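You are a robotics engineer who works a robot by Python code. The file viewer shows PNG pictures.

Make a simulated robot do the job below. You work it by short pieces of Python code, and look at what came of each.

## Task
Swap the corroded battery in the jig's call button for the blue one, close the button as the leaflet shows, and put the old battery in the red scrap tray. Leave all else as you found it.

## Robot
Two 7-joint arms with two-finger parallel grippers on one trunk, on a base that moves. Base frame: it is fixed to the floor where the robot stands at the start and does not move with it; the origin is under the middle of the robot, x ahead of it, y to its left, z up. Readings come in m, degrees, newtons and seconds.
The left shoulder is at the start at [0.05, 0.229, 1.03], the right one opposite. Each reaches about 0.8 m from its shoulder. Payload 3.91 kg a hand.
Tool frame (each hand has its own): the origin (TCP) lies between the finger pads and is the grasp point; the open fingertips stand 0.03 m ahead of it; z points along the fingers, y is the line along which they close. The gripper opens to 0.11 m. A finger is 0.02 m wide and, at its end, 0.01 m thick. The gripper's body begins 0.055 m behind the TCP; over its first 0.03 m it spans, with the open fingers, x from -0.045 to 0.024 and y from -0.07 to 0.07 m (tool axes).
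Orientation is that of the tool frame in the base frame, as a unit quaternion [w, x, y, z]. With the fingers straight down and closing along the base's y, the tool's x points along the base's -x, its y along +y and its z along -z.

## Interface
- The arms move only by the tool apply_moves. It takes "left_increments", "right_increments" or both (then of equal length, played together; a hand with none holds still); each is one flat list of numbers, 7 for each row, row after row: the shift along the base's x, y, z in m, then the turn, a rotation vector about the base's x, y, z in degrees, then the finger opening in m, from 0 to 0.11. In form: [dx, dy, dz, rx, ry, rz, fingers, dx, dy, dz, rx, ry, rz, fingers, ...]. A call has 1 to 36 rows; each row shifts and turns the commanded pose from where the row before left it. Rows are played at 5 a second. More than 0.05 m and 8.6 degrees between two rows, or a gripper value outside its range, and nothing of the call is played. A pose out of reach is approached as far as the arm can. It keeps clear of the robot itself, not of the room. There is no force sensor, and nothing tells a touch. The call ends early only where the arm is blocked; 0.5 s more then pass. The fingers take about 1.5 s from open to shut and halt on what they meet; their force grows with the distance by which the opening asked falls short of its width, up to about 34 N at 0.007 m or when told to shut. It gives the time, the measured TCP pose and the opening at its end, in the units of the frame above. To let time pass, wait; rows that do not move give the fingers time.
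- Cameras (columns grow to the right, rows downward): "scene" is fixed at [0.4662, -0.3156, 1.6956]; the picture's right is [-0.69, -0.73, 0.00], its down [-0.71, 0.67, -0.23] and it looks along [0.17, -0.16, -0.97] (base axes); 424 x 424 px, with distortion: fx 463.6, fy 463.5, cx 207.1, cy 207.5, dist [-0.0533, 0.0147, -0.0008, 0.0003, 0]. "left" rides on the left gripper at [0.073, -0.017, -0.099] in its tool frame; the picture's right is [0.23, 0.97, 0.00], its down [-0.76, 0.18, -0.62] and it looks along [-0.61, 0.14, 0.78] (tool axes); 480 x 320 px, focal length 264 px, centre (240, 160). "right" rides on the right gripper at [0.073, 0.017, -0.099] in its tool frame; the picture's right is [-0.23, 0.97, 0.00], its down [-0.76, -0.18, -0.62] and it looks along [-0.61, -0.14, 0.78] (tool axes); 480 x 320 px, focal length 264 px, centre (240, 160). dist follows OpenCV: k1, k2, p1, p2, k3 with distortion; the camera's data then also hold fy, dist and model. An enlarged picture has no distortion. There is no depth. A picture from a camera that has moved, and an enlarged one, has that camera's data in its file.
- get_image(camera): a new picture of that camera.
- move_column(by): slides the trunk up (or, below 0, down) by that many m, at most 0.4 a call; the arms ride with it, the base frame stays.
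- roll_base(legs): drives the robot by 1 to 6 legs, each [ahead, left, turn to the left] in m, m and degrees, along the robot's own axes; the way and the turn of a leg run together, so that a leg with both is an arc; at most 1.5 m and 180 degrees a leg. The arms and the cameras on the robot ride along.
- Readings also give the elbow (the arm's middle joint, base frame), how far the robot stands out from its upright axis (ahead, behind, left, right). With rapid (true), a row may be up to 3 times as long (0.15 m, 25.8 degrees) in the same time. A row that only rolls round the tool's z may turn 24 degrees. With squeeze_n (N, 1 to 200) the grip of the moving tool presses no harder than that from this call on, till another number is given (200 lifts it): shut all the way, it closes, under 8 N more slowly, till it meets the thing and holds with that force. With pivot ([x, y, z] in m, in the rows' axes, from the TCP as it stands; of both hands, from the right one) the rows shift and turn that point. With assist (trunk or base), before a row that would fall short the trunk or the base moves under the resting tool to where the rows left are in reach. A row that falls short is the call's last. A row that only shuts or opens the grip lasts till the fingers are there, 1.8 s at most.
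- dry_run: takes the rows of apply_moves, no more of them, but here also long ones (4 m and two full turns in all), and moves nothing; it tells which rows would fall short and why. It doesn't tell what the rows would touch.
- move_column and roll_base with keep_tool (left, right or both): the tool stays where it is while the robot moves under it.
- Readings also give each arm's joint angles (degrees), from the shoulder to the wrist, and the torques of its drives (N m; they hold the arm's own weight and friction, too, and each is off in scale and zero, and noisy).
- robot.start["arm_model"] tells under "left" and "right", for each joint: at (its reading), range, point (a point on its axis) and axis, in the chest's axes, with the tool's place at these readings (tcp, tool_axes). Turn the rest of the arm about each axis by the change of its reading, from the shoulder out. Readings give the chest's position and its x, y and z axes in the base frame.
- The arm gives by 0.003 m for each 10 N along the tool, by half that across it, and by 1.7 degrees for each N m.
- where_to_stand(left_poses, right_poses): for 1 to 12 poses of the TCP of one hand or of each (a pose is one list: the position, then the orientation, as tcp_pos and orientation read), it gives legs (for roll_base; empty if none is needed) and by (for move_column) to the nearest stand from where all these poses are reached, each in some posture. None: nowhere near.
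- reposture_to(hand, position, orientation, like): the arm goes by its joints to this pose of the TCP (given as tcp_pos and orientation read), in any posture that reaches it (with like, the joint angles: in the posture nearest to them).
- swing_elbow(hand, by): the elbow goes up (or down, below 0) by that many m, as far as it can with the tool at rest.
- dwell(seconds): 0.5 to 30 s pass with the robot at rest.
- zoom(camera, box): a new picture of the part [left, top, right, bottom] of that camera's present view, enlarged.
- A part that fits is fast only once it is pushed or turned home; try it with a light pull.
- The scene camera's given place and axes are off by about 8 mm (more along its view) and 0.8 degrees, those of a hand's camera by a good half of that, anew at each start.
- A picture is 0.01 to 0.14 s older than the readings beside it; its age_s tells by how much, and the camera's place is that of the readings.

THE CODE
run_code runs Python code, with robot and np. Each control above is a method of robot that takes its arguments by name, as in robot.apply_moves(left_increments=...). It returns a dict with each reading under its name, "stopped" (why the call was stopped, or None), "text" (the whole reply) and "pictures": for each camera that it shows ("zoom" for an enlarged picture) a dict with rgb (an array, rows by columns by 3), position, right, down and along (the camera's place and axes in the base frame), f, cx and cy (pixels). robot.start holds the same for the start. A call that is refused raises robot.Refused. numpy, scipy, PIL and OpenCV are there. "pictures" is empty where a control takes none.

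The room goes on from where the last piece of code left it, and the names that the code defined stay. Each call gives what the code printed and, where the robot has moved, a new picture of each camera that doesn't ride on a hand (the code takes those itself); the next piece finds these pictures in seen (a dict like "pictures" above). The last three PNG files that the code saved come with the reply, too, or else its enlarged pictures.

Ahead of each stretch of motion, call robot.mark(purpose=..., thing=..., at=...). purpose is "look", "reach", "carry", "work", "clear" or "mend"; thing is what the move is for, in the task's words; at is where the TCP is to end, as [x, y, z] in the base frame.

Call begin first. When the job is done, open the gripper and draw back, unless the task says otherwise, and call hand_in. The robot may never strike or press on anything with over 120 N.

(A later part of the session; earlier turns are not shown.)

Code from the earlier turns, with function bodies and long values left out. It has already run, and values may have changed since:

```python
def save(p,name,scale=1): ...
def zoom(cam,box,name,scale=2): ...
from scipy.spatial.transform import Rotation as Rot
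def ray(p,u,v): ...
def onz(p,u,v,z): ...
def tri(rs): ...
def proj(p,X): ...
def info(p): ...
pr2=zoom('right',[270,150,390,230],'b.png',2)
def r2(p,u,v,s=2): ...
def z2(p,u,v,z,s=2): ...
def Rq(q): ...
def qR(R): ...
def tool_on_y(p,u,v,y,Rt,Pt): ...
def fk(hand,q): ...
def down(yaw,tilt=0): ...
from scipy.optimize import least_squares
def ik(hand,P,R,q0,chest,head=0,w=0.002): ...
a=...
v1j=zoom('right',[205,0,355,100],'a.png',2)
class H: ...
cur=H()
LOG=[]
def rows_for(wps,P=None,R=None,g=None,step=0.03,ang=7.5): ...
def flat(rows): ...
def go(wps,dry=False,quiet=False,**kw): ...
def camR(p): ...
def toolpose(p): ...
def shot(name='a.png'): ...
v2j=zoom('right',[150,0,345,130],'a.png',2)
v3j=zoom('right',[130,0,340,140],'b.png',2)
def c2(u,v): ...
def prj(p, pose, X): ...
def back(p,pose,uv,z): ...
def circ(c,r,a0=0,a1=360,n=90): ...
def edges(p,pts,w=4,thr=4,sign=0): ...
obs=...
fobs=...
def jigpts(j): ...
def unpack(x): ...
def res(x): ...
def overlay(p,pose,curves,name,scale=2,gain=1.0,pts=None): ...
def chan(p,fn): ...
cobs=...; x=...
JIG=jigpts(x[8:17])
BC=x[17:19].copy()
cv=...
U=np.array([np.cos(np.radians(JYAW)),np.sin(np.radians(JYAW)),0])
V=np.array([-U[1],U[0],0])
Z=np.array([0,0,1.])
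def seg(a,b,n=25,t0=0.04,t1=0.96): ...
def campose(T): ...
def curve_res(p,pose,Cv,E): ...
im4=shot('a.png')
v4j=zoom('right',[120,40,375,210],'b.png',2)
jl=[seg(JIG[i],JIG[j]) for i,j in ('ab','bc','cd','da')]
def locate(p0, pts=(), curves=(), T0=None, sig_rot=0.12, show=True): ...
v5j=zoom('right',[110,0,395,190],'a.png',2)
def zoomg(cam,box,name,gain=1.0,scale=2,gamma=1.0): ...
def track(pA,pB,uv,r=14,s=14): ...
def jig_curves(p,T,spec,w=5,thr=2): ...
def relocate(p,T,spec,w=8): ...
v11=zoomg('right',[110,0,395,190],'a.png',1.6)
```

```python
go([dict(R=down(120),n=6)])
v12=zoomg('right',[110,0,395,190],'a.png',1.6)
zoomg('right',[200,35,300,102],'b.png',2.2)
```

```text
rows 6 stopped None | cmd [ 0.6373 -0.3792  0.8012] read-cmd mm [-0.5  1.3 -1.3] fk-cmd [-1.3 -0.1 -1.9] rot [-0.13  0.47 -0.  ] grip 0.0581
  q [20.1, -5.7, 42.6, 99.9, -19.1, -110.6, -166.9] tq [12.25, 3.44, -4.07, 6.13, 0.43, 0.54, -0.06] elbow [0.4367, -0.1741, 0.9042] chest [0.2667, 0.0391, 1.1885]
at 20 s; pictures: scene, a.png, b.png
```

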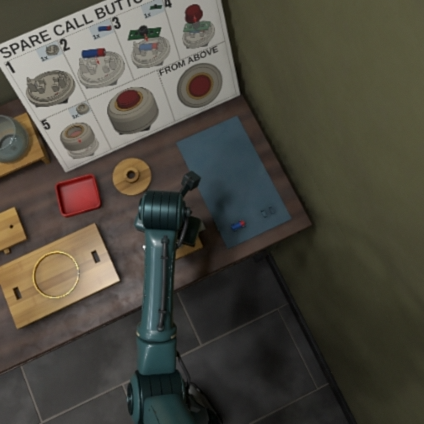

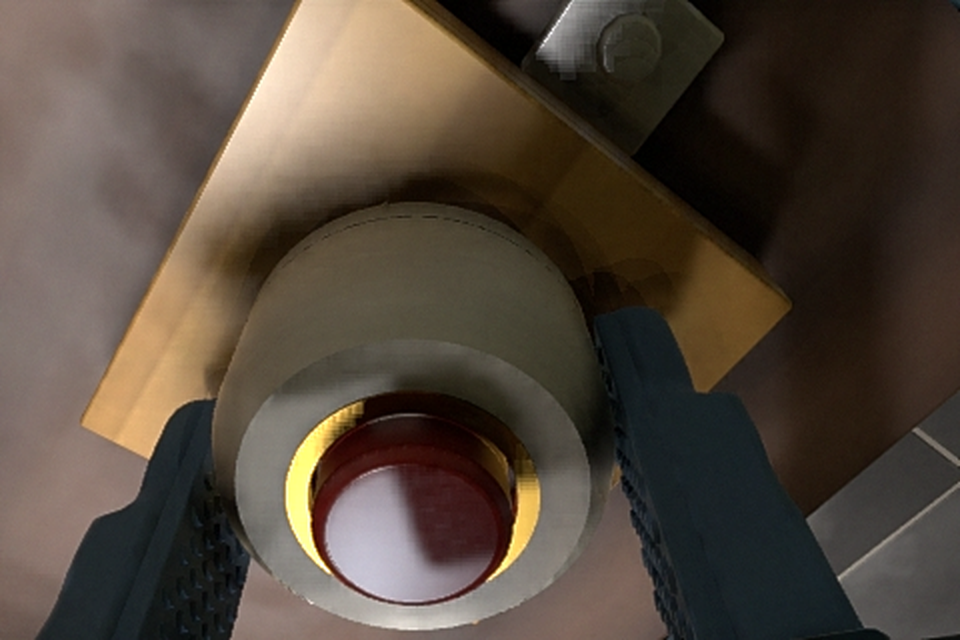

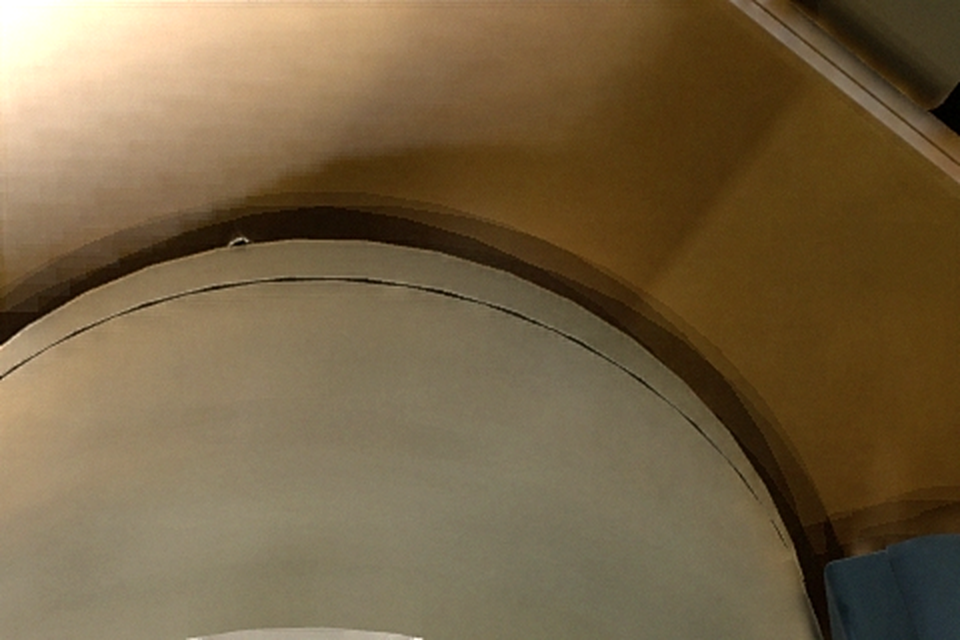

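```python
def roll(to,frm,per=20,dz=0):
    n=int(np.ceil(abs(to-frm)/per)); return [dict(R=down(frm+(to-frm)*(i+1)/n),n=1) for i in range(n)]
go([dict(P=cur.P-0.004*Z,n=1),dict(g=0.074,n=1)]+roll(-130,120,22),dry=True)
```

```text
14 every row is in reach
at 20 s; pictures: scene
```

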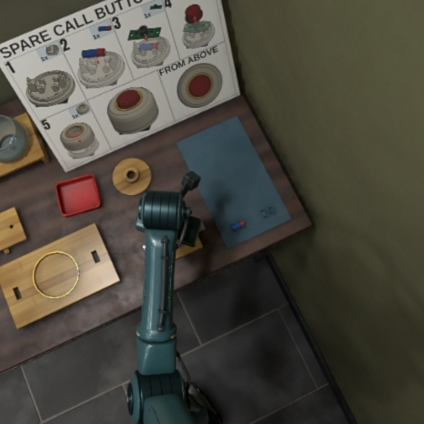

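```python
go([dict(P=cur.P-0.004*Z,n=1),dict(g=0.074,n=1)]+roll(-130,120,22))
v13=zoomg('right',[95,0,410,210],'a.png',1.4)
```

```text
rows 14 stopped None | cmd [ 0.6373 -0.3792  0.7972] read-cmd mm [-0.1  0.5  0. ] fk-cmd [-0.5  0.8 -0.8] rot [0.21 0.1  0.05] grip 0.0742
  q [40.7, -19.5, 69.4, 99.4, -44.8, -96.5, 61.1] tq [12.95, 0.99, -5.73, 4.73, -0.01, -0.16, -0.01] elbow [0.5152, -0.1068, 0.9679] chest [0.2669, 0.04, 1.1895]
at 23 s; pictures: scene, a.png
```

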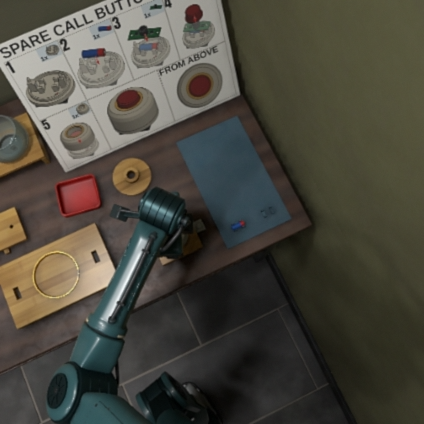

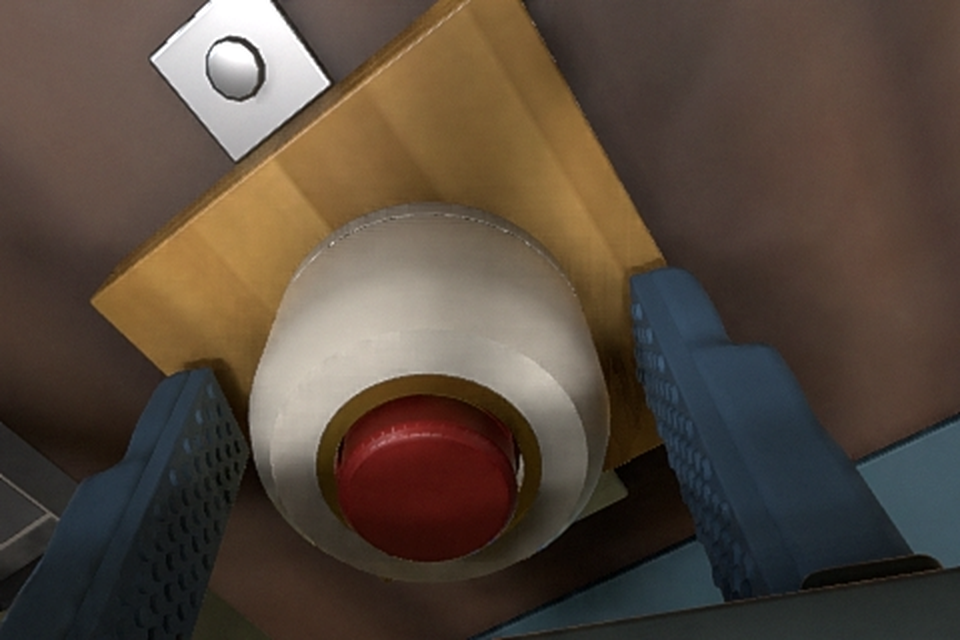

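```python
T13=locate(v13,[(v13,JIG['d'],(90,302)),(v13,JIG['t3'],(149,59)),(v13,JIG['t1'],(628,494))])
cY=circ([*BC,0.7931],0.0177,n=300)
def yellow_edges(p,T,c=cY,w=4):
    pts=prj(p,campose(T),c[::5]); q=chan(p,lambda r,g_,b:r-b)
    Tn=np.gradient(pts,axis=0); outw=np.sign(np.mean(np.sum(np.c_[-Tn[:,1],Tn[:,0]]*(pts-pts.mean(0)),1)))
    return edges(q,pts,w=w,thr=6,sign=-outw)
T13=locate(v13,[(v13,JIG['d'],(90,302)),(v13,JIG['t3'],(149,59)),(v13,JIG['t1'],(628,494))],jig_curves(v13,T13,[('ab',0.03,0.4),('dc',0.03,0.25)],w=3))
overlay(v13,campose(T13),cv[:2]+jl+[circ([*BC,0.7615],0.0298)],'a.png',gain=1.3)
```

```text
tool [ 0.6395 -0.3783  0.7959] true-cmd mm [ 2.2   0.93 -1.32] rot-cmd [ 0.07  0.13 -0.44] uv mm [0.87 3.02] res [  0.9  -0.1   0.1  -0.8 -64.9  31.9] rms 20.9
tool [ 0.6398 -0.3783  0.7956] true-cmd mm [ 2.46  0.96 -1.61] rot-cmd [ 0.07  0.13 -0.21] uv mm [1.11 3.13] res [ -0.    0.4  -0.   -0.3 -66.2  33.4] rms 9.91
at 23 s; pictures: a.png
```

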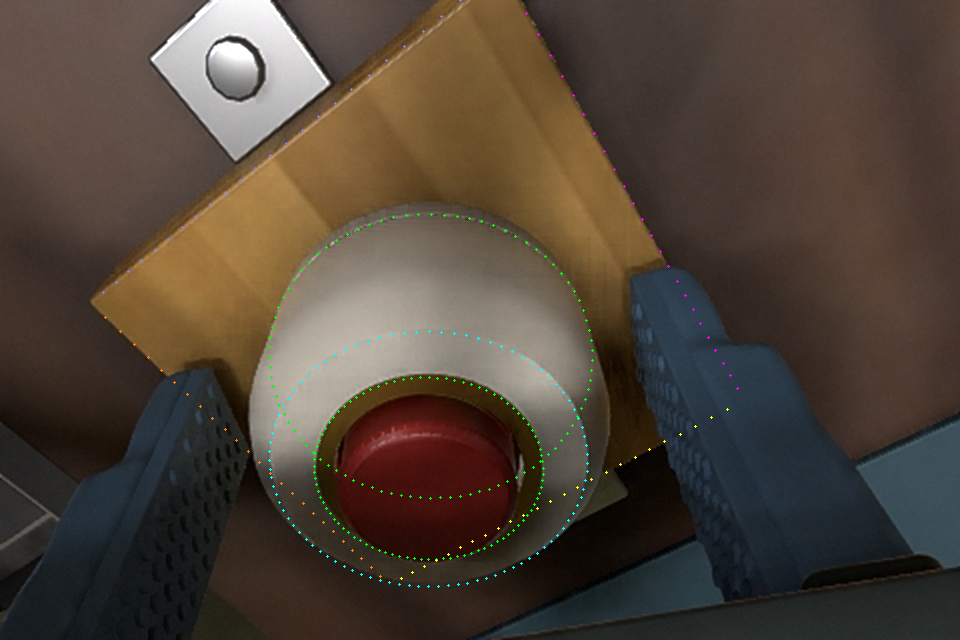

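```python
views={'0':pr2,'1':v1j,'2':v2j,'3':v3j,'4':v4j,'5':v5j,'11':v11,'12':v12,'13':v13}
rd={'0':robot.start,'1':a,'2':LOG[0][3],'3':LOG[1][3],'4':LOG[2][3],'5':LOG[3][3],'11':LOG[10][3],'12':LOG[11][3],'13':LOG[12][3]}
obs2=obs+[('4',v4j,'b',(17,51)),('4',v4j,'a',(250,535)),('4',v4j,'d',(738,452)),('4',im4,'c',(612,12)),('5',v5j,'b',(56,172)),('5',v5j,'a',(262,606)),('5',v5j,'c',(666,14)),
('11',v11,'b',(159,20)),('11',v11,'c',(769,159)),('11',v11,'d',(587,596)),('12',v12,'a',(80,426)),('12',v12,'c',(792,305)),('12',v12,'t1',(724,38)),
('13',v13,'d',(90,302)),('13',v13,'t3',(149,59)),('13',v13,'t2',(628,494))]
keys=list(views); rep={}
for k in keys:
    P_,R_=toolpose(views[k]); R2=Rq(rd[k]['right_orientation'])
    rep[k]=((P_+np.array(rd[k]['right_tcp_pos']))/2,Rot.from_rotvec((R2*R_.inv()).as_rotvec()/2)*R_)
    print(k,np.round((P_-np.array(rd[k]['right_tcp_pos']))*1e3,1))
lobs=[('13',)+c for c in jig_curves(v13,T13,[('ab',0.03,0.4),('dc',0.03,0.25)],w=3)]; lname=['ab','dc']
def res2(y):
    x=y[:-1]; fx=y[-1]
    he,tp,cp=unpack(x); J=jigpts(x[8:17]); r=[]
    for k,p,n,uv in obs2: r+=list((prj(p,cp[k],J[n])-c2(*uv))/0.6)
    for p,sx,sy,g_,uv in fobs: r+=list((prj(p,he,[fx+sx*x[6],sy*g_/2,x[7]])-c2(*uv))/(p['f']/700))
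    for k,p,ci,E in cobs:
        X=back(p,cp[k],E,x[19+2*ci]); r+=list((np.linalg.norm(X[:,:2]-x[17:19],axis=1)-x[20+2*ci])/0.0005)
    for (k,p,_,E),e in zip(lobs,lname): r+=list(curve_res(p,cp[k],seg(J[e[0]],J[e[1]],100,-.1,1.1),E)/1.5)
    r+=list(x[0:3]/0.004)+list(x[3:6]/np.radians(0.5))+[(x[6]-0.0098)/0.001,(x[7]-0.03)/0.001,fx/0.002]
    for i in range(len(keys)): d=x[23+6*i:29+6*i]; r+=list(d[:3]/0.0007)+list(d[3:]/np.radians(0.08))
    return np.array(r)
y0=np.r_[x[:23],np.zeros(6*len(keys)),0]
s=least_squares(res2,y0,x_scale=0.001,loss='soft_l1'); y=s.x; xx=y[:-1]
print('he',xx[:3]*1e3,np.degrees(xx[3:6]),'finger',xx[6:8],y[-1],'jig',xx[8:17],np.degrees(xx[11]),'circ',xx[17:23]); print(xx[23:].reshape(-1,6)*[1e3,1e3,1e3,57.3,57.3,57.3])
print(np.round(s.fun[:2*len(obs2)+2*len(fobs)],1))
he2,tp2,cp2=unpack(xx)
for k in keys[4:]:
    rel=tp2[k][0]-[*xx[17:19],0]; print(k,rel@U*1e3,rel@V*1e3,rel[2])
```

```text
0 [ 0.  -0.2 -0.1]
1 [1.3 0.5 0.8]
2 [-1.3 -1.   1.3]
3 [0.9 0.9 1.5]
4 [-0.1  1.3  0.9]
5 [0.2 1.  0.4]
11 [-0.8  1.   0.8]
12 [-0.2  0.3  0.2]
13 [-1.7  2.3  0.3]
he [-1.6916  0.4755  2.6291] [-0.1929 -0.0025 -0.1934] finger [0.0097 0.0299] 0.00041418139993192846 jig [ 0.6366 -0.3798  0.756  -0.3103  0.0447  0.0447  0.7398  0.0114  0.0666] -17.78056617754895 circ [ 0.6366 -0.38    0.7937  0.0176  0.7932  0.0245]
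[[ 0.313  -0.0626  0.2159  0.0013 -0.0269  0.0001]
 [ 0.0906  1.0757 -0.1229  0.0265  0.0109 -0.004 ]
 [ 0.3832  0.6726  0.6143 -0.0021  0.0011 -0.0271]
 [-0.2428 -0.1733 -0.1681  0.0022 -0.0124  0.0243]
 [-0.4761  0.4456  0.3611 -0.0181 -0.0068  0.0564]
 [-0.4976  0.0258  1.0526 -0.0041 -0.0048  0.0581]
 [-0.487  -0.2474 -0.5123 -0.0133  0.0127 -0.1186]
 [ 0.1022 -1.1573 -0.2849 -0.0103  0.0131 -0.0139]
 [ 1.2939 -0.507  -1.2434 -0.0272 -0.0129 -0.0136]]
[ 0.8  1.2  0.4 -1.1 -0.  -0.7 -0.2 -0.3  0.4  0.1 -0.3 -0.2 -0.   0.9
  0.3  0.3  0.3  0.  -0.5  0.1  0.7  0.4  0.5  0.1 -0.3 -0.6 -0.9 -0.5
 -0.4  0.2 -0.5 -0.3  0.6  0.  -0.6 -0.3 -0.2  0.3 -0.8  0.7 -0.2  0.
 -1.  -0.   1.1  0.3  0.5 -1.2  0.   1.6 -0.5  0.2  1.8  0.4 -0.  -0.3
  0.3 -0.6  0.4  1.  -1.3 -0.6  0.  -0.8  0.8  0.6 -0.7 -0.2 -0.1  0.2
  0.  -0.3  0.1  0.6 -1.  -0.6  0.2 -0.8  0.3 -0.3 -0.5  1.5  0.2  0.6
  0.5  1.2  0.8 -0.2 -0.5  1.3 -0.7  1.3 -0.7 -2.1 -0.2 -2.3]
4 -0.8804778402796996 0.8376325235715985 0.7949187499528174
5 0.42427168389604014 1.4870035514117736 0.7963443351047419
11 -0.6002067292060972 1.0877315546880852 0.798704922713914
12 -0.06937462830275025 1.0652177558859082 0.7997234149881223
13 0.43494252676827094 2.1598741926827056 0.7961251542116965
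at 23 s; pictures: none, as the robot has not moved
```

```python
HE=he2; JIG=jigpts(xx[8:17]); BC=xx[17:19].copy(); JZ=xx[10]; JYAW=np.degrees(xx[11]); FX=y[-1]
U=np.array([np.cos(np.radians(JYAW)),np.sin(np.radians(JYAW)),0]);V=np.array([-U[1],U[0],0]); B0=np.array([*BC,0])
jl=[seg(JIG[i],JIG[j]) for i,j in ('ab','bc','cd','da')]
go([dict(P=cur.P-0.0003*U-0.0018*V,g=0.064),dict(g=0.0)],squeeze_n=20)
v14=zoomg('right',[110,0,395,190],'c.png',1.4); v14s=robot.zoom(camera='right',box=[200,35,300,102])['pictures']['zoom']
w=roll(-40,-130,8)
for i,d in enumerate(w): d['P']=cur.P+0.004*Z*min(1,(i+1)/4)
go(w)
v15=zoomg('right',[110,0,395,190],'a.png',1.4)
v15s=zoomg('right',[200,35,300,102],'b.png',1.8)
```

```text
rows 2 stopped None | cmd [ 0.6365 -0.3808  0.7972] read-cmd mm [-1.2 -0.6 -1.1] fk-cmd [-0.7 -0.2 -0.9] rot [ 0.21  0.1  -0.1 ] grip 0.0582
  q [40.7, -19.1, 69.6, 99.3, -44.6, -96.6, 60.9] tq [12.57, 1.0, -5.98, 4.55, 0.0, -0.1, -0.04] elbow [0.5174, -0.1071, 0.968] chest [0.2669, 0.04, 1.1895]
rows 12 stopped None | cmd [ 0.6365 -0.3808  0.8012] read-cmd mm [ 0.6 -0.5  0.6] fk-cmd [ 0.6  0.5 -0.2] rot [-0.22  0.08  0.38] grip 0.0581
  q [25.6, -10.7, 50.0, 100.0, -27.5, -107.3, -14.8] tq [10.79, 1.62, -4.3, 5.59, 0.19, -0.3, -0.08] elbow [0.4614, -0.1464, 0.9181] chest [0.2669, 0.0399, 1.1895]
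at 27 s; pictures: scene, c.png, a.png, b.png
```

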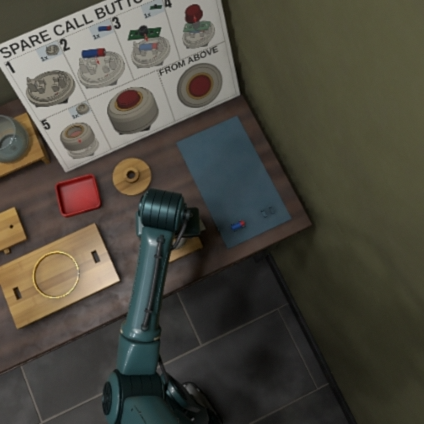

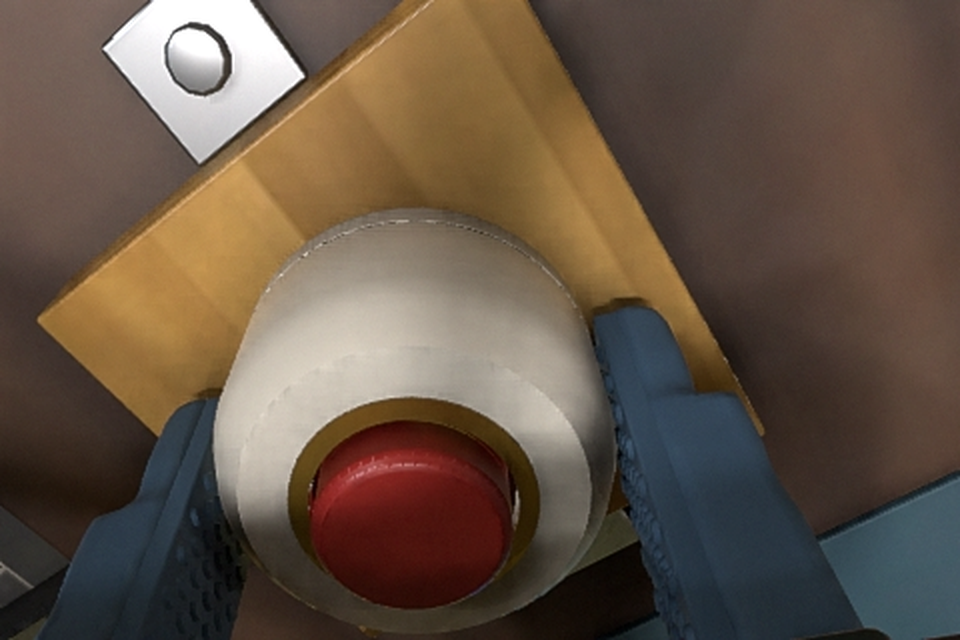

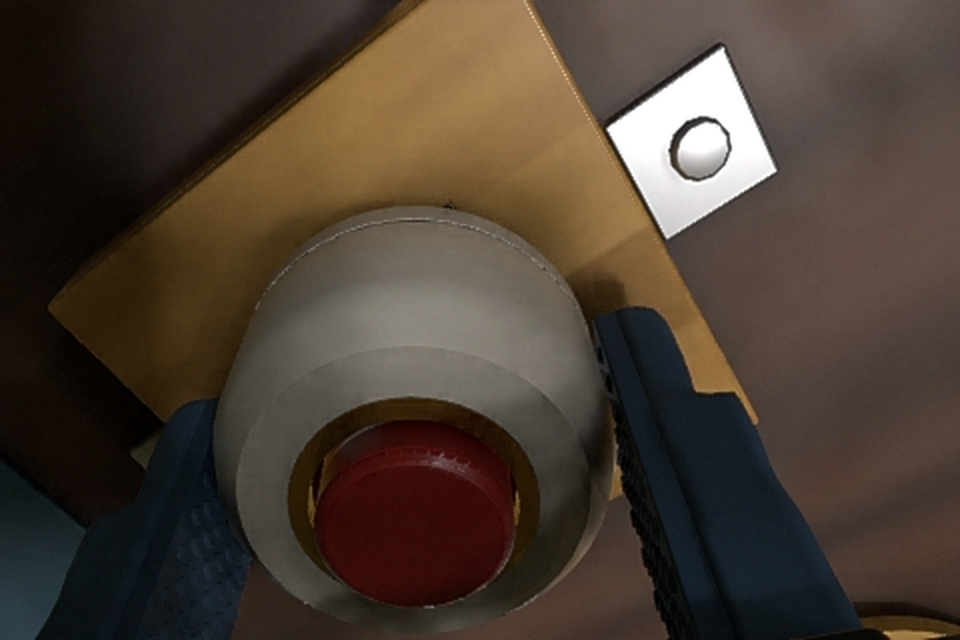

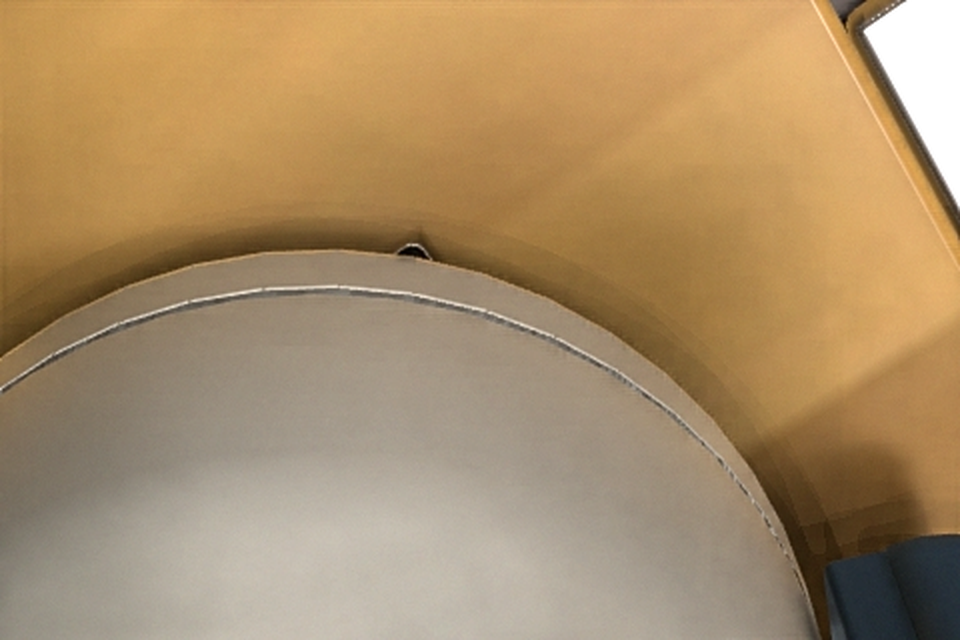

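```python
w=roll(72,-40,12)
for i,d in enumerate(w): d['P']=cur.P+0.0008*Z*(i+1)/len(w)
rows,_,_,_=rows_for(w); 
go(w)
v16=zoomg('right',[110,0,395,190],'a.png',1.4)
v16s=zoomg('right',[200,35,300,102],'b.png',1.8)
```

```text
rows 10 stopped None | cmd [ 0.6365 -0.3808  0.802 ] read-cmd mm [-0.3  0.8  0.1] fk-cmd [-0.7  0.9 -0.7] rot [ 0.04 -0.25  0.02] grip 0.0581
  q [9.0, 10.4, 26.3, 100.5, 5.9, -112.8, -97.9] tq [8.05, 5.2, 0.58, 6.34, -0.58, -0.06, -0.04] elbow [0.3805, -0.2543, 0.8885] chest [0.2665, 0.0394, 1.1886]
at 29 s; pictures: scene, a.png, b.png
```

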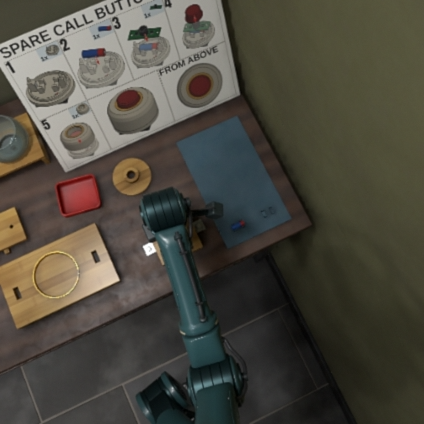

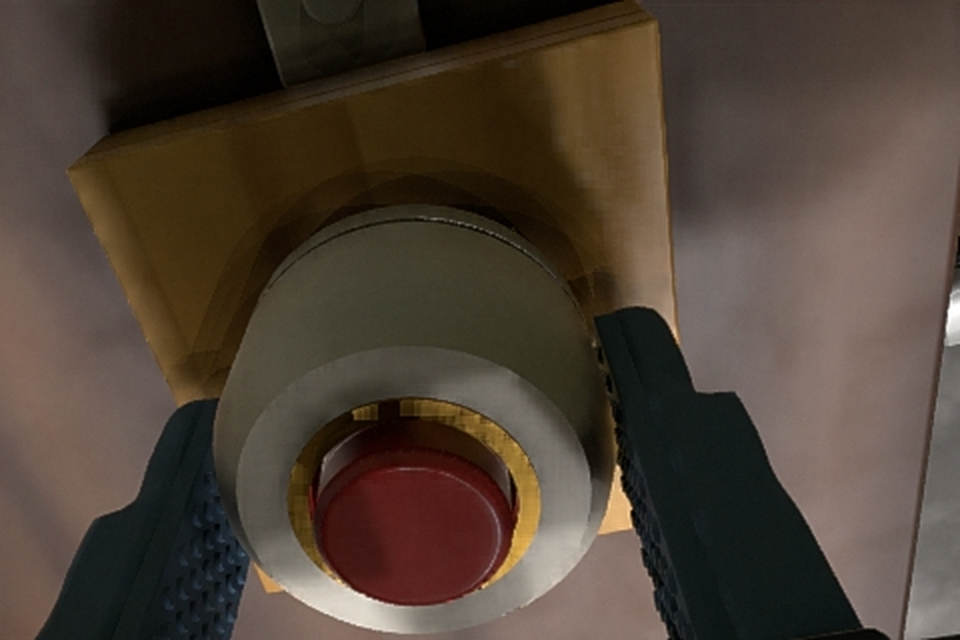

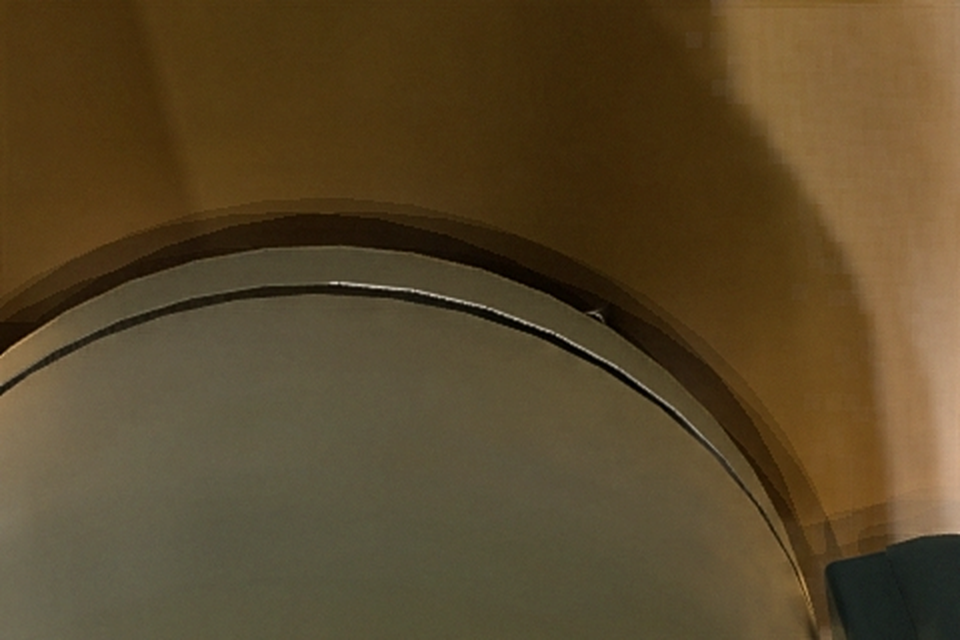

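```python
d=go(roll(215,72,12),dry=True)
go(roll(132,72,12))
v17=zoomg('right',[110,0,395,190],'a.png',1.4)
v17s=zoomg('right',[200,35,300,102],'b.png',1.8)
```

```text
12 right hand would fall short: row 11, 12 (row 11: joint 7 at its end (1 is at the shoulder); short by 0.0 m and 4.0 degrees; another posture of the arm reaches the last pose; with assist the robot looks for a place from which the rows are in reach)
rows 5 stopped None | cmd [ 0.6365 -0.3808  0.802 ] read-cmd mm [-0.7  0.3 -0.2] fk-cmd [-1.5 -0.2 -1.3] rot [0.26 0.01 0.2 ] grip 0.0581
  q [3.5, 25.2, 14.5, 100.0, 25.1, -108.8, -141.4] tq [8.69, 6.59, 3.28, 5.45, -0.35, 0.12, -0.06] elbow [0.3521, -0.3273, 0.9124] chest [0.2662, 0.0393, 1.1886]
at 31 s; pictures: scene, a.png, b.png
```

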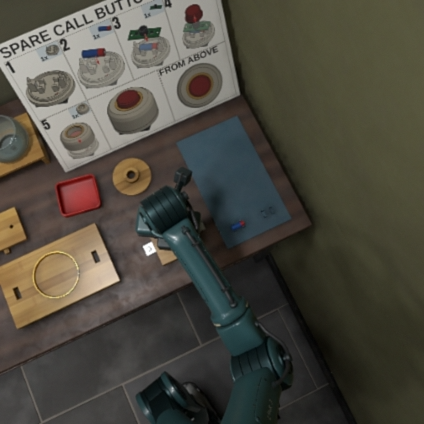

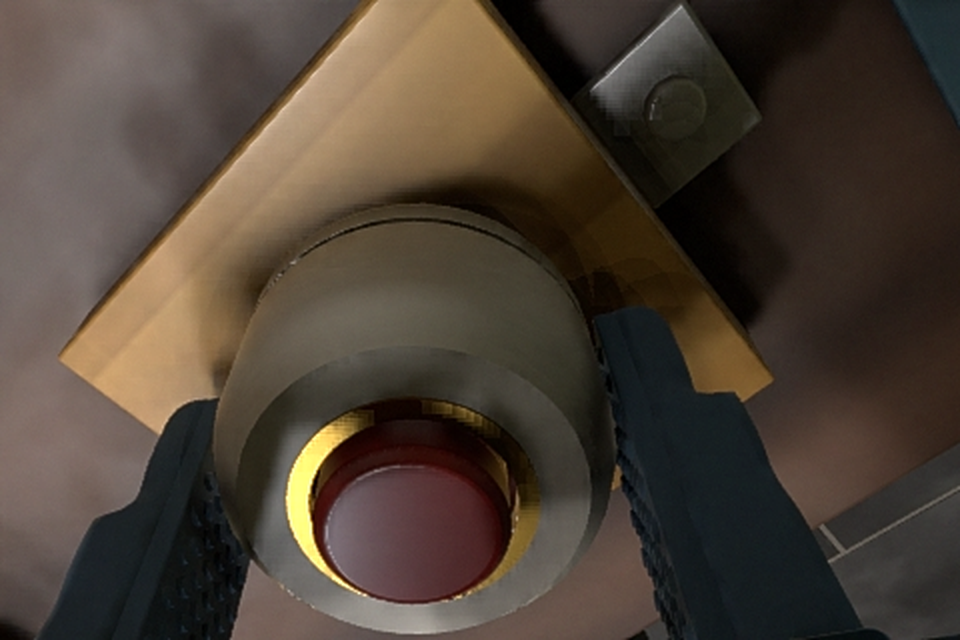

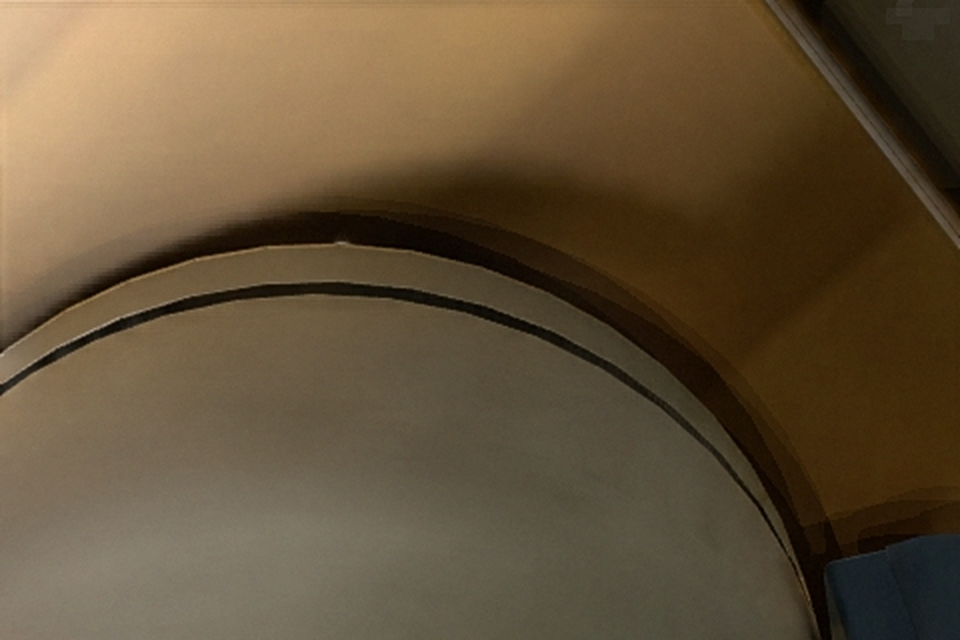

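```python
w=roll(188,132,8.2)
for i,d in enumerate(w): d['P']=cur.P+0.0012*Z*(i+1)/len(w)
go(w)
v18=zoomg('right',[110,0,395,190],'a.png',1.4)
v18s=zoomg('right',[200,35,300,102],'b.png',1.8)
```

```text
rows 7 stopped None | cmd [ 0.6365 -0.3808  0.8032] read-cmd mm [-0.2  1.  -0.3] fk-cmd [-2.  -0.2 -1. ] rot [ 0.24 -0.1  -0.09] grip 0.0581
  q [2.6, 55.8, -12.2, 100.5, 55.0, -88.5, -172.6] tq [9.07, 7.23, 5.71, 3.95, -0.07, -0.05, 0.0] elbow [0.3399, -0.4413, 1.0114] chest [0.2663, 0.039, 1.1882]
at 32 s; pictures: scene, a.png, b.png
```

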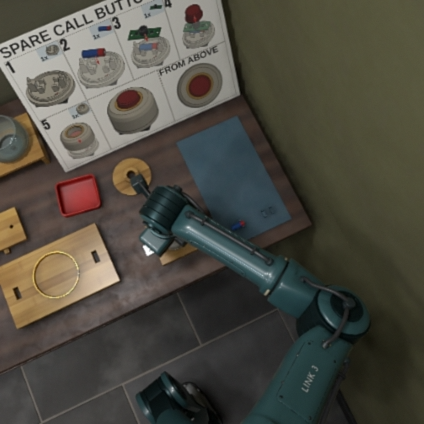

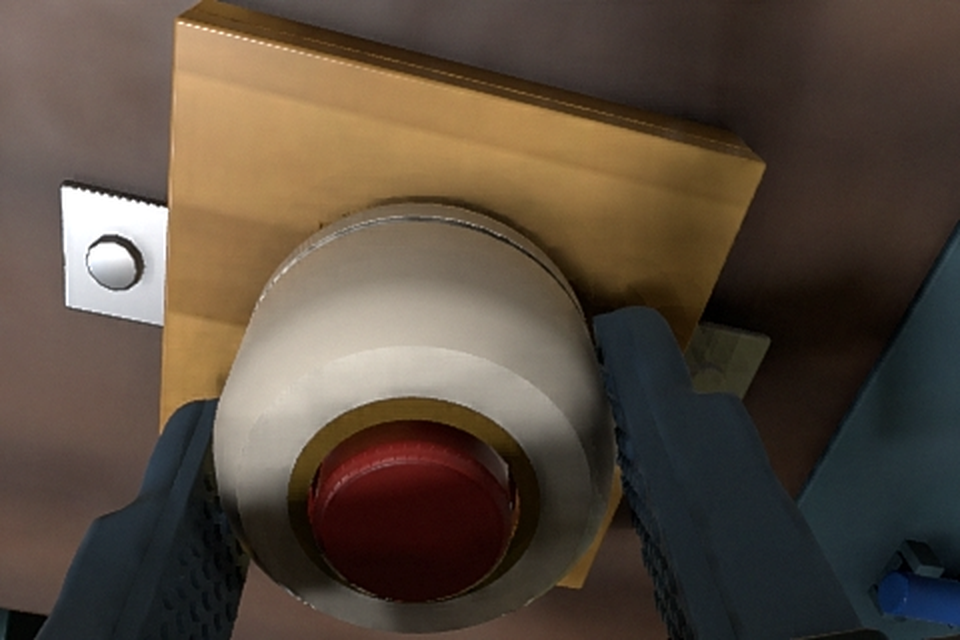

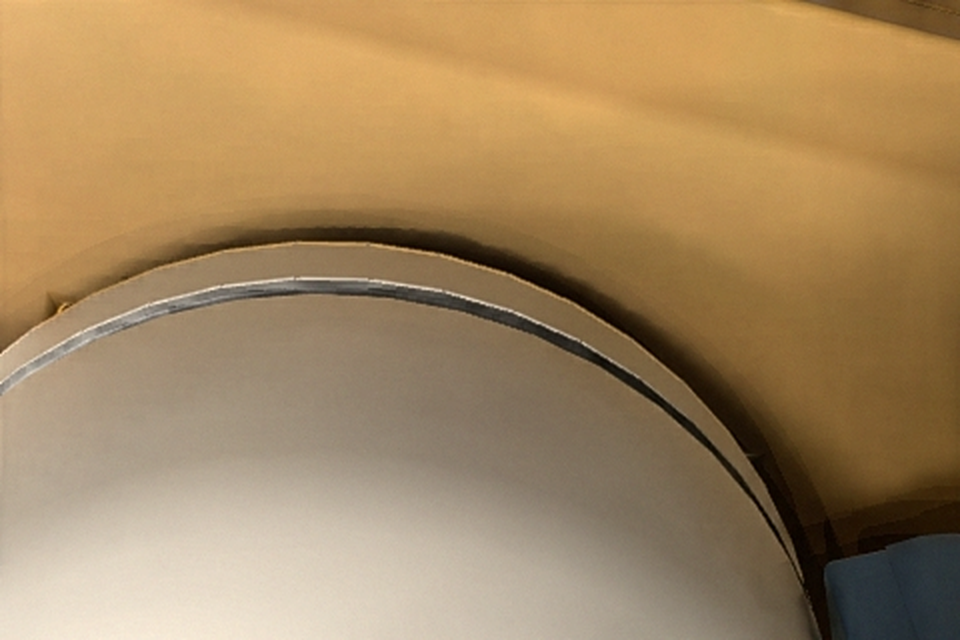

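```python
T18=locate(v18,[(v18,JIG['a'],(175,19)),(v18,JIG['b'],(766,164)),(v18,JIG['c'],(581,588)),(v18,JIG['t4'],(62,186)),(v18,JIG['t3'],(66,306)),(v18,JIG['t2'],(770,338))])
T14=locate(v14,[(v14,JIG['d'],(37,321)),(v14,JIG['t3'],(102,51)),(v14,JIG['b'],(765,433))])
T15=locate(v15,[(v15,JIG['c'],(47,308)),(v15,JIG['t3'],(722,44)),(v15,JIG['t4'],(777,170)),(v15,JIG['a'],(759,421))])
T16=locate(v16,[(v16,JIG['b'],(66,171)),(v16,JIG['c'],(659,21)),(v16,JIG['a'],(267,593))])
T17=locate(v17,[(v17,JIG['a'],(58,359)),(v17,JIG['c'],(774,381)),(v17,JIG['t1'],(762,119))])
go([dict(P=cur.P-0.003*Z,n=1),dict(g=0.074,n=1)]+roll(-200,188,23),dry=True)
```

```text
tool [ 0.6365 -0.3798  0.8027] true-cmd mm [ 0.01  1.04 -0.46] rot-cmd [ 0.17  0.08 -0.2 ] uv mm [-0.12  0.14] res [ 0.2 -0.6 -0.1 -0.   0.3 -0.4 -0.3 -0.2  0.2  0.5 -0.4  1.5] rms 0.48
tool [ 0.6369 -0.3805  0.7965] true-cmd mm [ 0.45  0.31 -6.71] rot-cmd [ 0.26  0.09 41.87] uv mm [ 0.52 -0.42] res [ 0.3  0.7  0.  -1.1 -0.4  0.2] rms 0.43
tool [ 0.6371 -0.3797  0.8008] true-cmd mm [ 0.61  1.14 -2.39] rot-cmd [ -0.09   0.23 132.24] uv mm [0.43 0.41] res [-0.1 -0.   0.5  0.8  0.2 -0.9 -0.7  0. ] rms 0.4
tool [ 0.6363 -0.3799  0.8009] true-cmd mm [-0.21  0.94 -2.33] rot-cmd [   0.43   -0.14 -115.82] uv mm [-0.3  -0.02] res [ 0.5  0.  -0.5 -0.5  0.   0.9] rms 0.44
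tool [ 0.6366 -0.3804  0.8009] true-cmd mm [ 0.08  0.46 -2.28] rot-cmd [  0.33   0.25 -55.88] uv mm [ 0.13 -0.39] res [-0.2 -0.   0.8 -0.5 -0.5  0.5] rms 0.34
19 every row is in reach
at 32 s; pictures: scene
```

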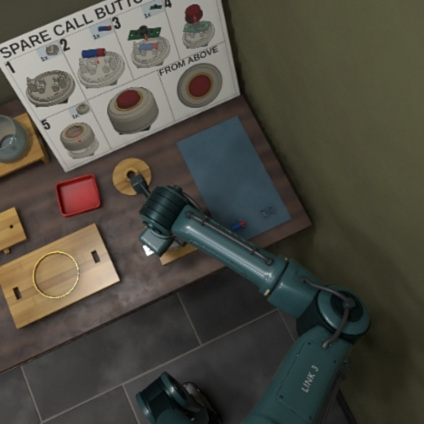

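```python
go([dict(P=cur.P-0.0042*Z,n=2),dict(g=0.074,n=1)]+roll(-130,188,23))
v19=zoomg('right',[110,0,395,190],'a.png',1.4)
SP19=[('ab',0.03,0.6),('dc',0.03,0.2)]
tr=[track(v14,v19,uv,r=12,s=25) for uv in [(37,321),(102,51),(200,163),(306,77)]]; print(tr)
TAB5=back(v14,campose(T14),c2(200,163),JIG['t3'][2])[0]
T19=locate(v19,[(v19,X,t[0]) for X,t in zip([JIG['d'],JIG['t3'],TAB5],tr)])
T19=locate(v19,[(v19,X,t[0]) for X,t in zip([JIG['d'],JIG['t3'],TAB5],tr)],jig_curves(v19,T19,SP19,w=3))
overlay(v19,campose(T19),jl,'a.png',gain=1.3)
```

```text
rows 17 stopped None | cmd [ 0.6365 -0.3808  0.799 ] read-cmd mm [ 0.1  0.5 -0.3] fk-cmd [-1.2 -0.3 -0.5] rot [ 0.3  -0.11 -0.2 ] grip 0.0743
  q [23.1, -8.4, 47.1, 99.8, -23.3, -109.0, 78.5] tq [10.13, 2.05, -3.83, 5.85, 0.0, -0.03, -0.07] elbow [0.4481, -0.1592, 0.9113] chest [0.2662, 0.0391, 1.1883]
[((np.float64(45.654449850320816), np.float64(318.0305531024933)), 0.9900275468826294), ((np.float64(109.80378744006157), np.float64(52.759461134672165)), 0.9926558136940002), ((np.float64(205.57917910814285), np.float64(162.5703974366188)), 0.9793754816055298), ((np.float64(309.8356354981661), np.float64(78.04600096866488)), 0.9912501573562622)]
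tool [ 0.6375 -0.3802  0.7998] true-cmd mm [1.02 0.64 0.77] rot-cmd [ 0.44 -0.05 -0.12] uv mm [0.97 0.06] res [ 0.1  0.   0.3 -0.4 -0.3  0.4] rms 0.23
tool [ 0.6369 -0.3801  0.7986] true-cmd mm [ 0.39  0.77 -0.35] rot-cmd [ 0.43 -0.05 -0.16] uv mm [ 0.33 -0.01] res [-0.1  0.6  0.4 -1.6  0.4 -0.1] rms 0.28
at 37 s; pictures: scene, a.png
```

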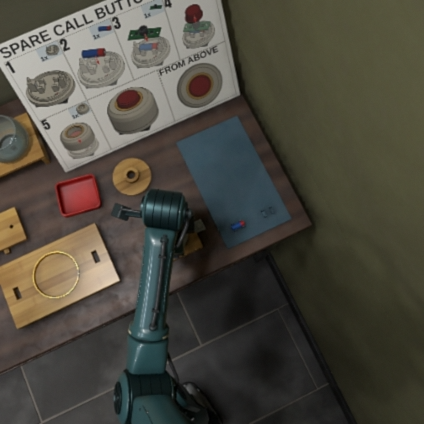

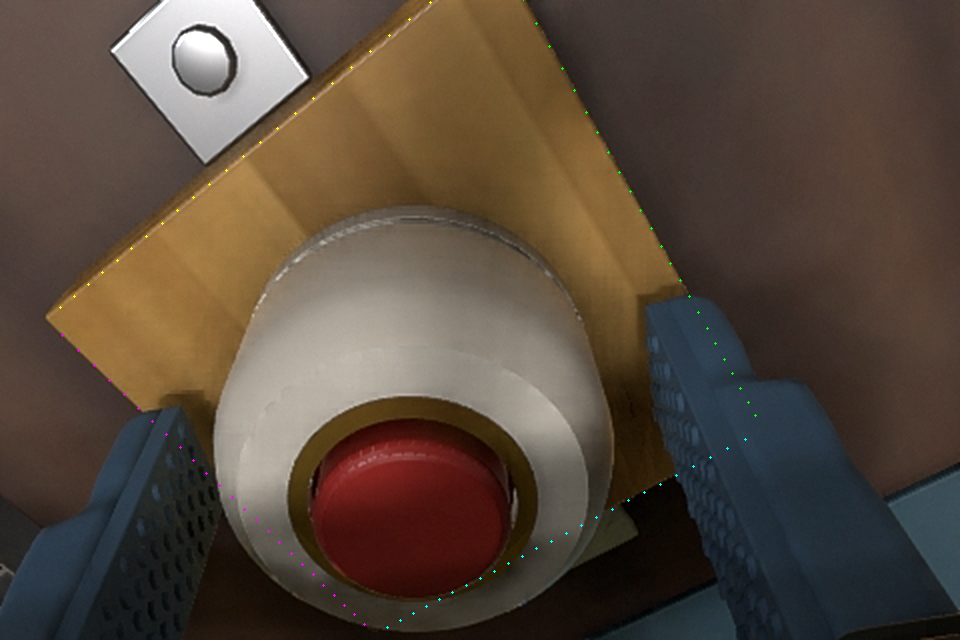

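```python
go([dict(g=0.0)],squeeze_n=20)
v20=robot.zoom(camera='right',box=[110,0,395,190])['pictures']['zoom']
w=[dict(P=cur.P+0.002*Z,R=down(-123),n=1),dict(P=cur.P+0.004*Z,R=down(-116),n=1)]+roll(-18,-116,15)
go(w)
v21=zoomg('right',[110,0,395,190],'a.png',1.4)
v21s=zoomg('right',[200,35,300,102],'b.png',1.8)
```

```text
rows 1 stopped None | cmd [ 0.6365 -0.3808  0.799 ] read-cmd mm [ 0.   0.6 -0.4] fk-cmd [-1.6 -1.1 -0.1] rot [ 0.36  0.04 -0.2 ] grip 0.0578
  q [23.0, -8.3, 47.0, 99.9, -23.3, -109.0, 78.6] tq [10.74, 2.2, -3.56, 6.0, -0.03, -0.07, -0.03] elbow [0.4488, -0.1604, 0.9107] chest [0.2663, 0.0392, 1.1883]
rows 9 stopped None | cmd [ 0.6365 -0.3808  0.803 ] read-cmd mm [-0.3  0.1 -0.7] fk-cmd [-0.4 -0.8 -1.1] rot [ 0.08 -0.24  0.28] grip 0.0578
  q [7.6, 14.0, 23.4, 100.3, 10.5, -112.4, -3.9] tq [8.53, 4.95, 0.34, 6.23, 0.11, -0.09, -0.08] elbow [0.3743, -0.272, 0.8976] chest [0.2663, 0.0392, 1.1884]
at 40 s; pictures: scene, a.png, b.png
```

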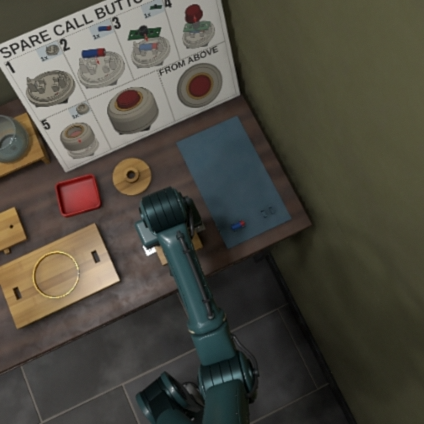

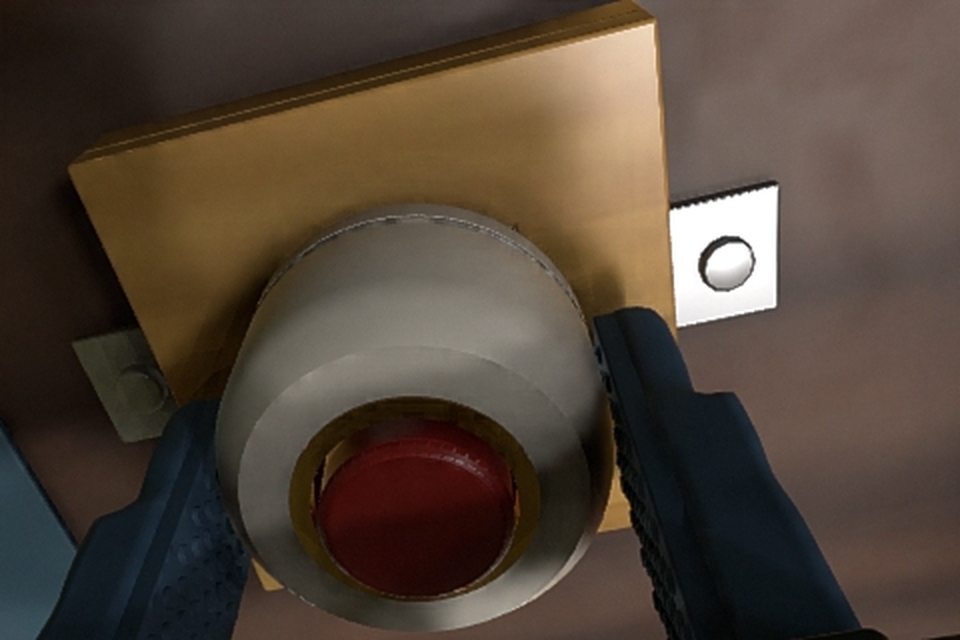

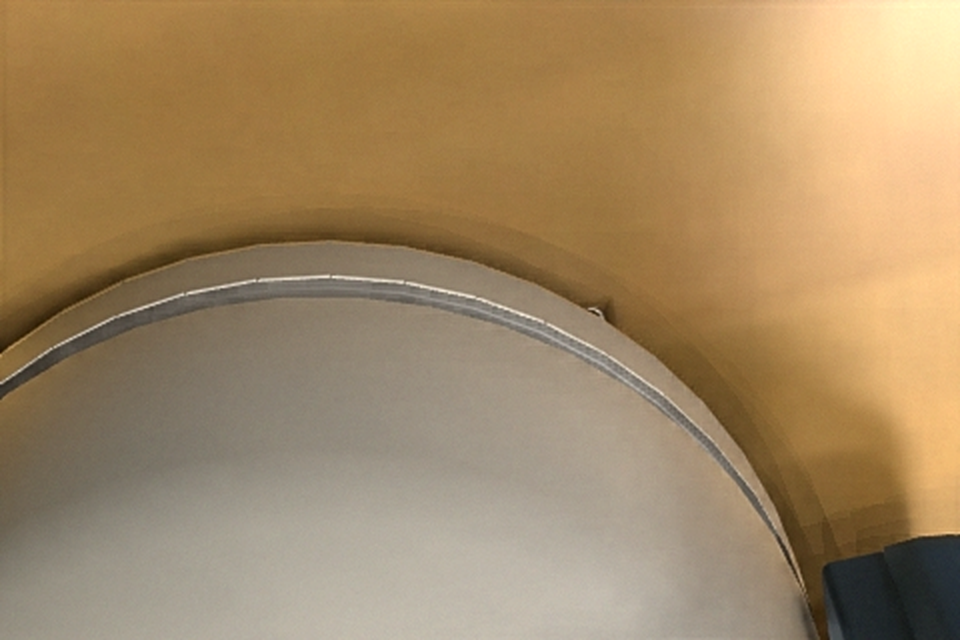

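```python
go([dict(P=cur.P+0.001*Z,R=down(-12),n=1)]+roll(72,-12,15))
v22=zoomg('right',[110,0,395,190],'a.png',1.4)
v22s=zoomg('right',[200,35,300,102],'b.png',1.8)
```

```text
rows 7 stopped None | cmd [ 0.6365 -0.3808  0.804 ] read-cmd mm [-0.6  1.3  1.4] fk-cmd [-1.5  0.4 -0.8] rot [ 0.02 -0.41 -0.07] grip 0.0578
  q [1.0, 35.3, 6.9, 101.0, 36.1, -103.5, -71.5] tq [7.17, 7.01, 3.74, 5.22, 0.02, -0.49, -0.06] elbow [0.3374, -0.3692, 0.938] chest [0.2666, 0.039, 1.1881]
at 42 s; pictures: scene, a.png, b.png
```

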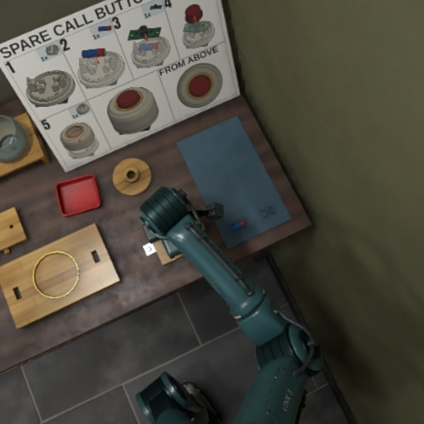

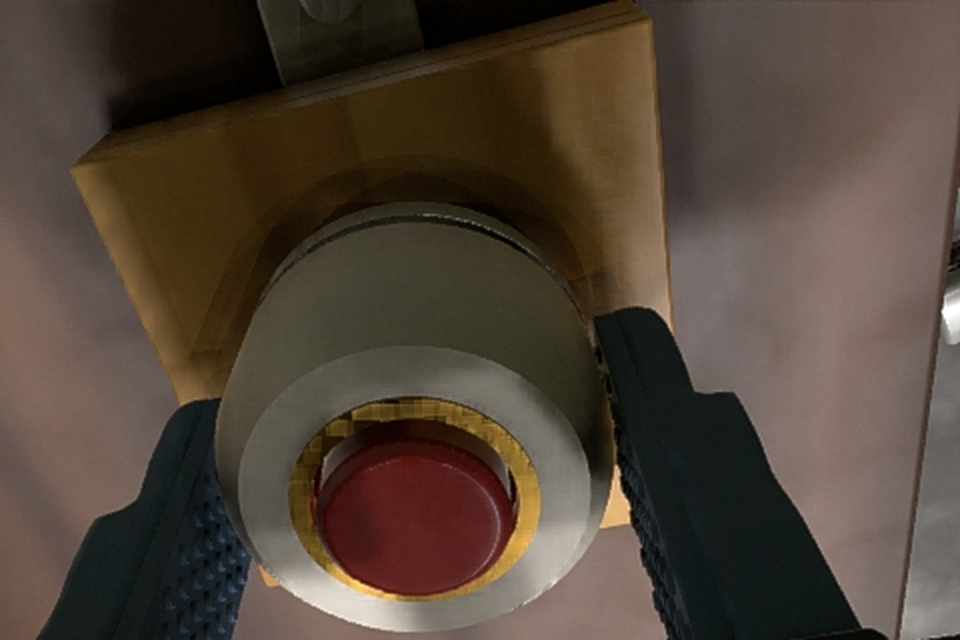

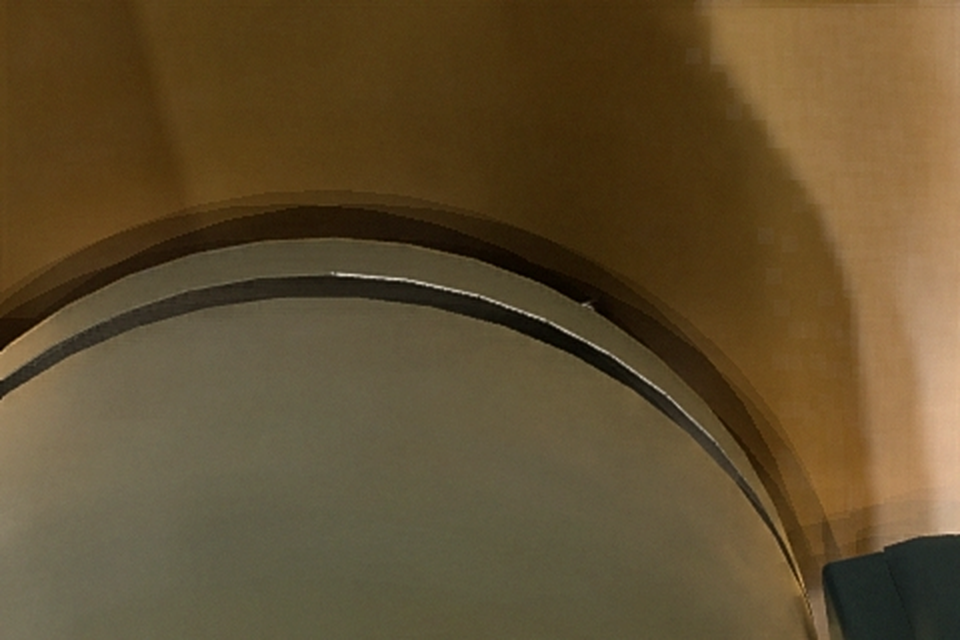

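```python
go(roll(250,72,15),dry=True)
go([dict(P=cur.P+0.0006*Z,R=down(79),n=1)]+roll(152,79,15))
v23=zoomg('right',[110,0,395,190],'a.png',1.4)
v23s=zoomg('right',[200,35,300,102],'b.png',1.8)
```

```text
12 right hand would fall short: row 9, 10, 11, 12 (row 9: joint 7 at its end (1 is at the shoulder); short by 0.001 m and 6.0 degrees; another posture of the arm reaches the last pose; with assist the robot looks for a place from which the rows are in reach)
rows 6 stopped None | cmd [ 0.6365 -0.3808  0.8046] read-cmd mm [-0.1  1.2  0.8] fk-cmd [-0.7  0.   0.9] rot [0.31 0.28 0.23] grip 0.0578
  q [2.0, 51.6, -7.7, 100.2, 51.7, -92.6, -139.7] tq [10.0, 8.94, 6.9, 4.05, -0.46, 0.15, -0.08] elbow [0.3377, -0.4309, 0.9957] chest [0.2664, 0.0397, 1.1897]
at 43 s; pictures: scene, a.png, b.png
```

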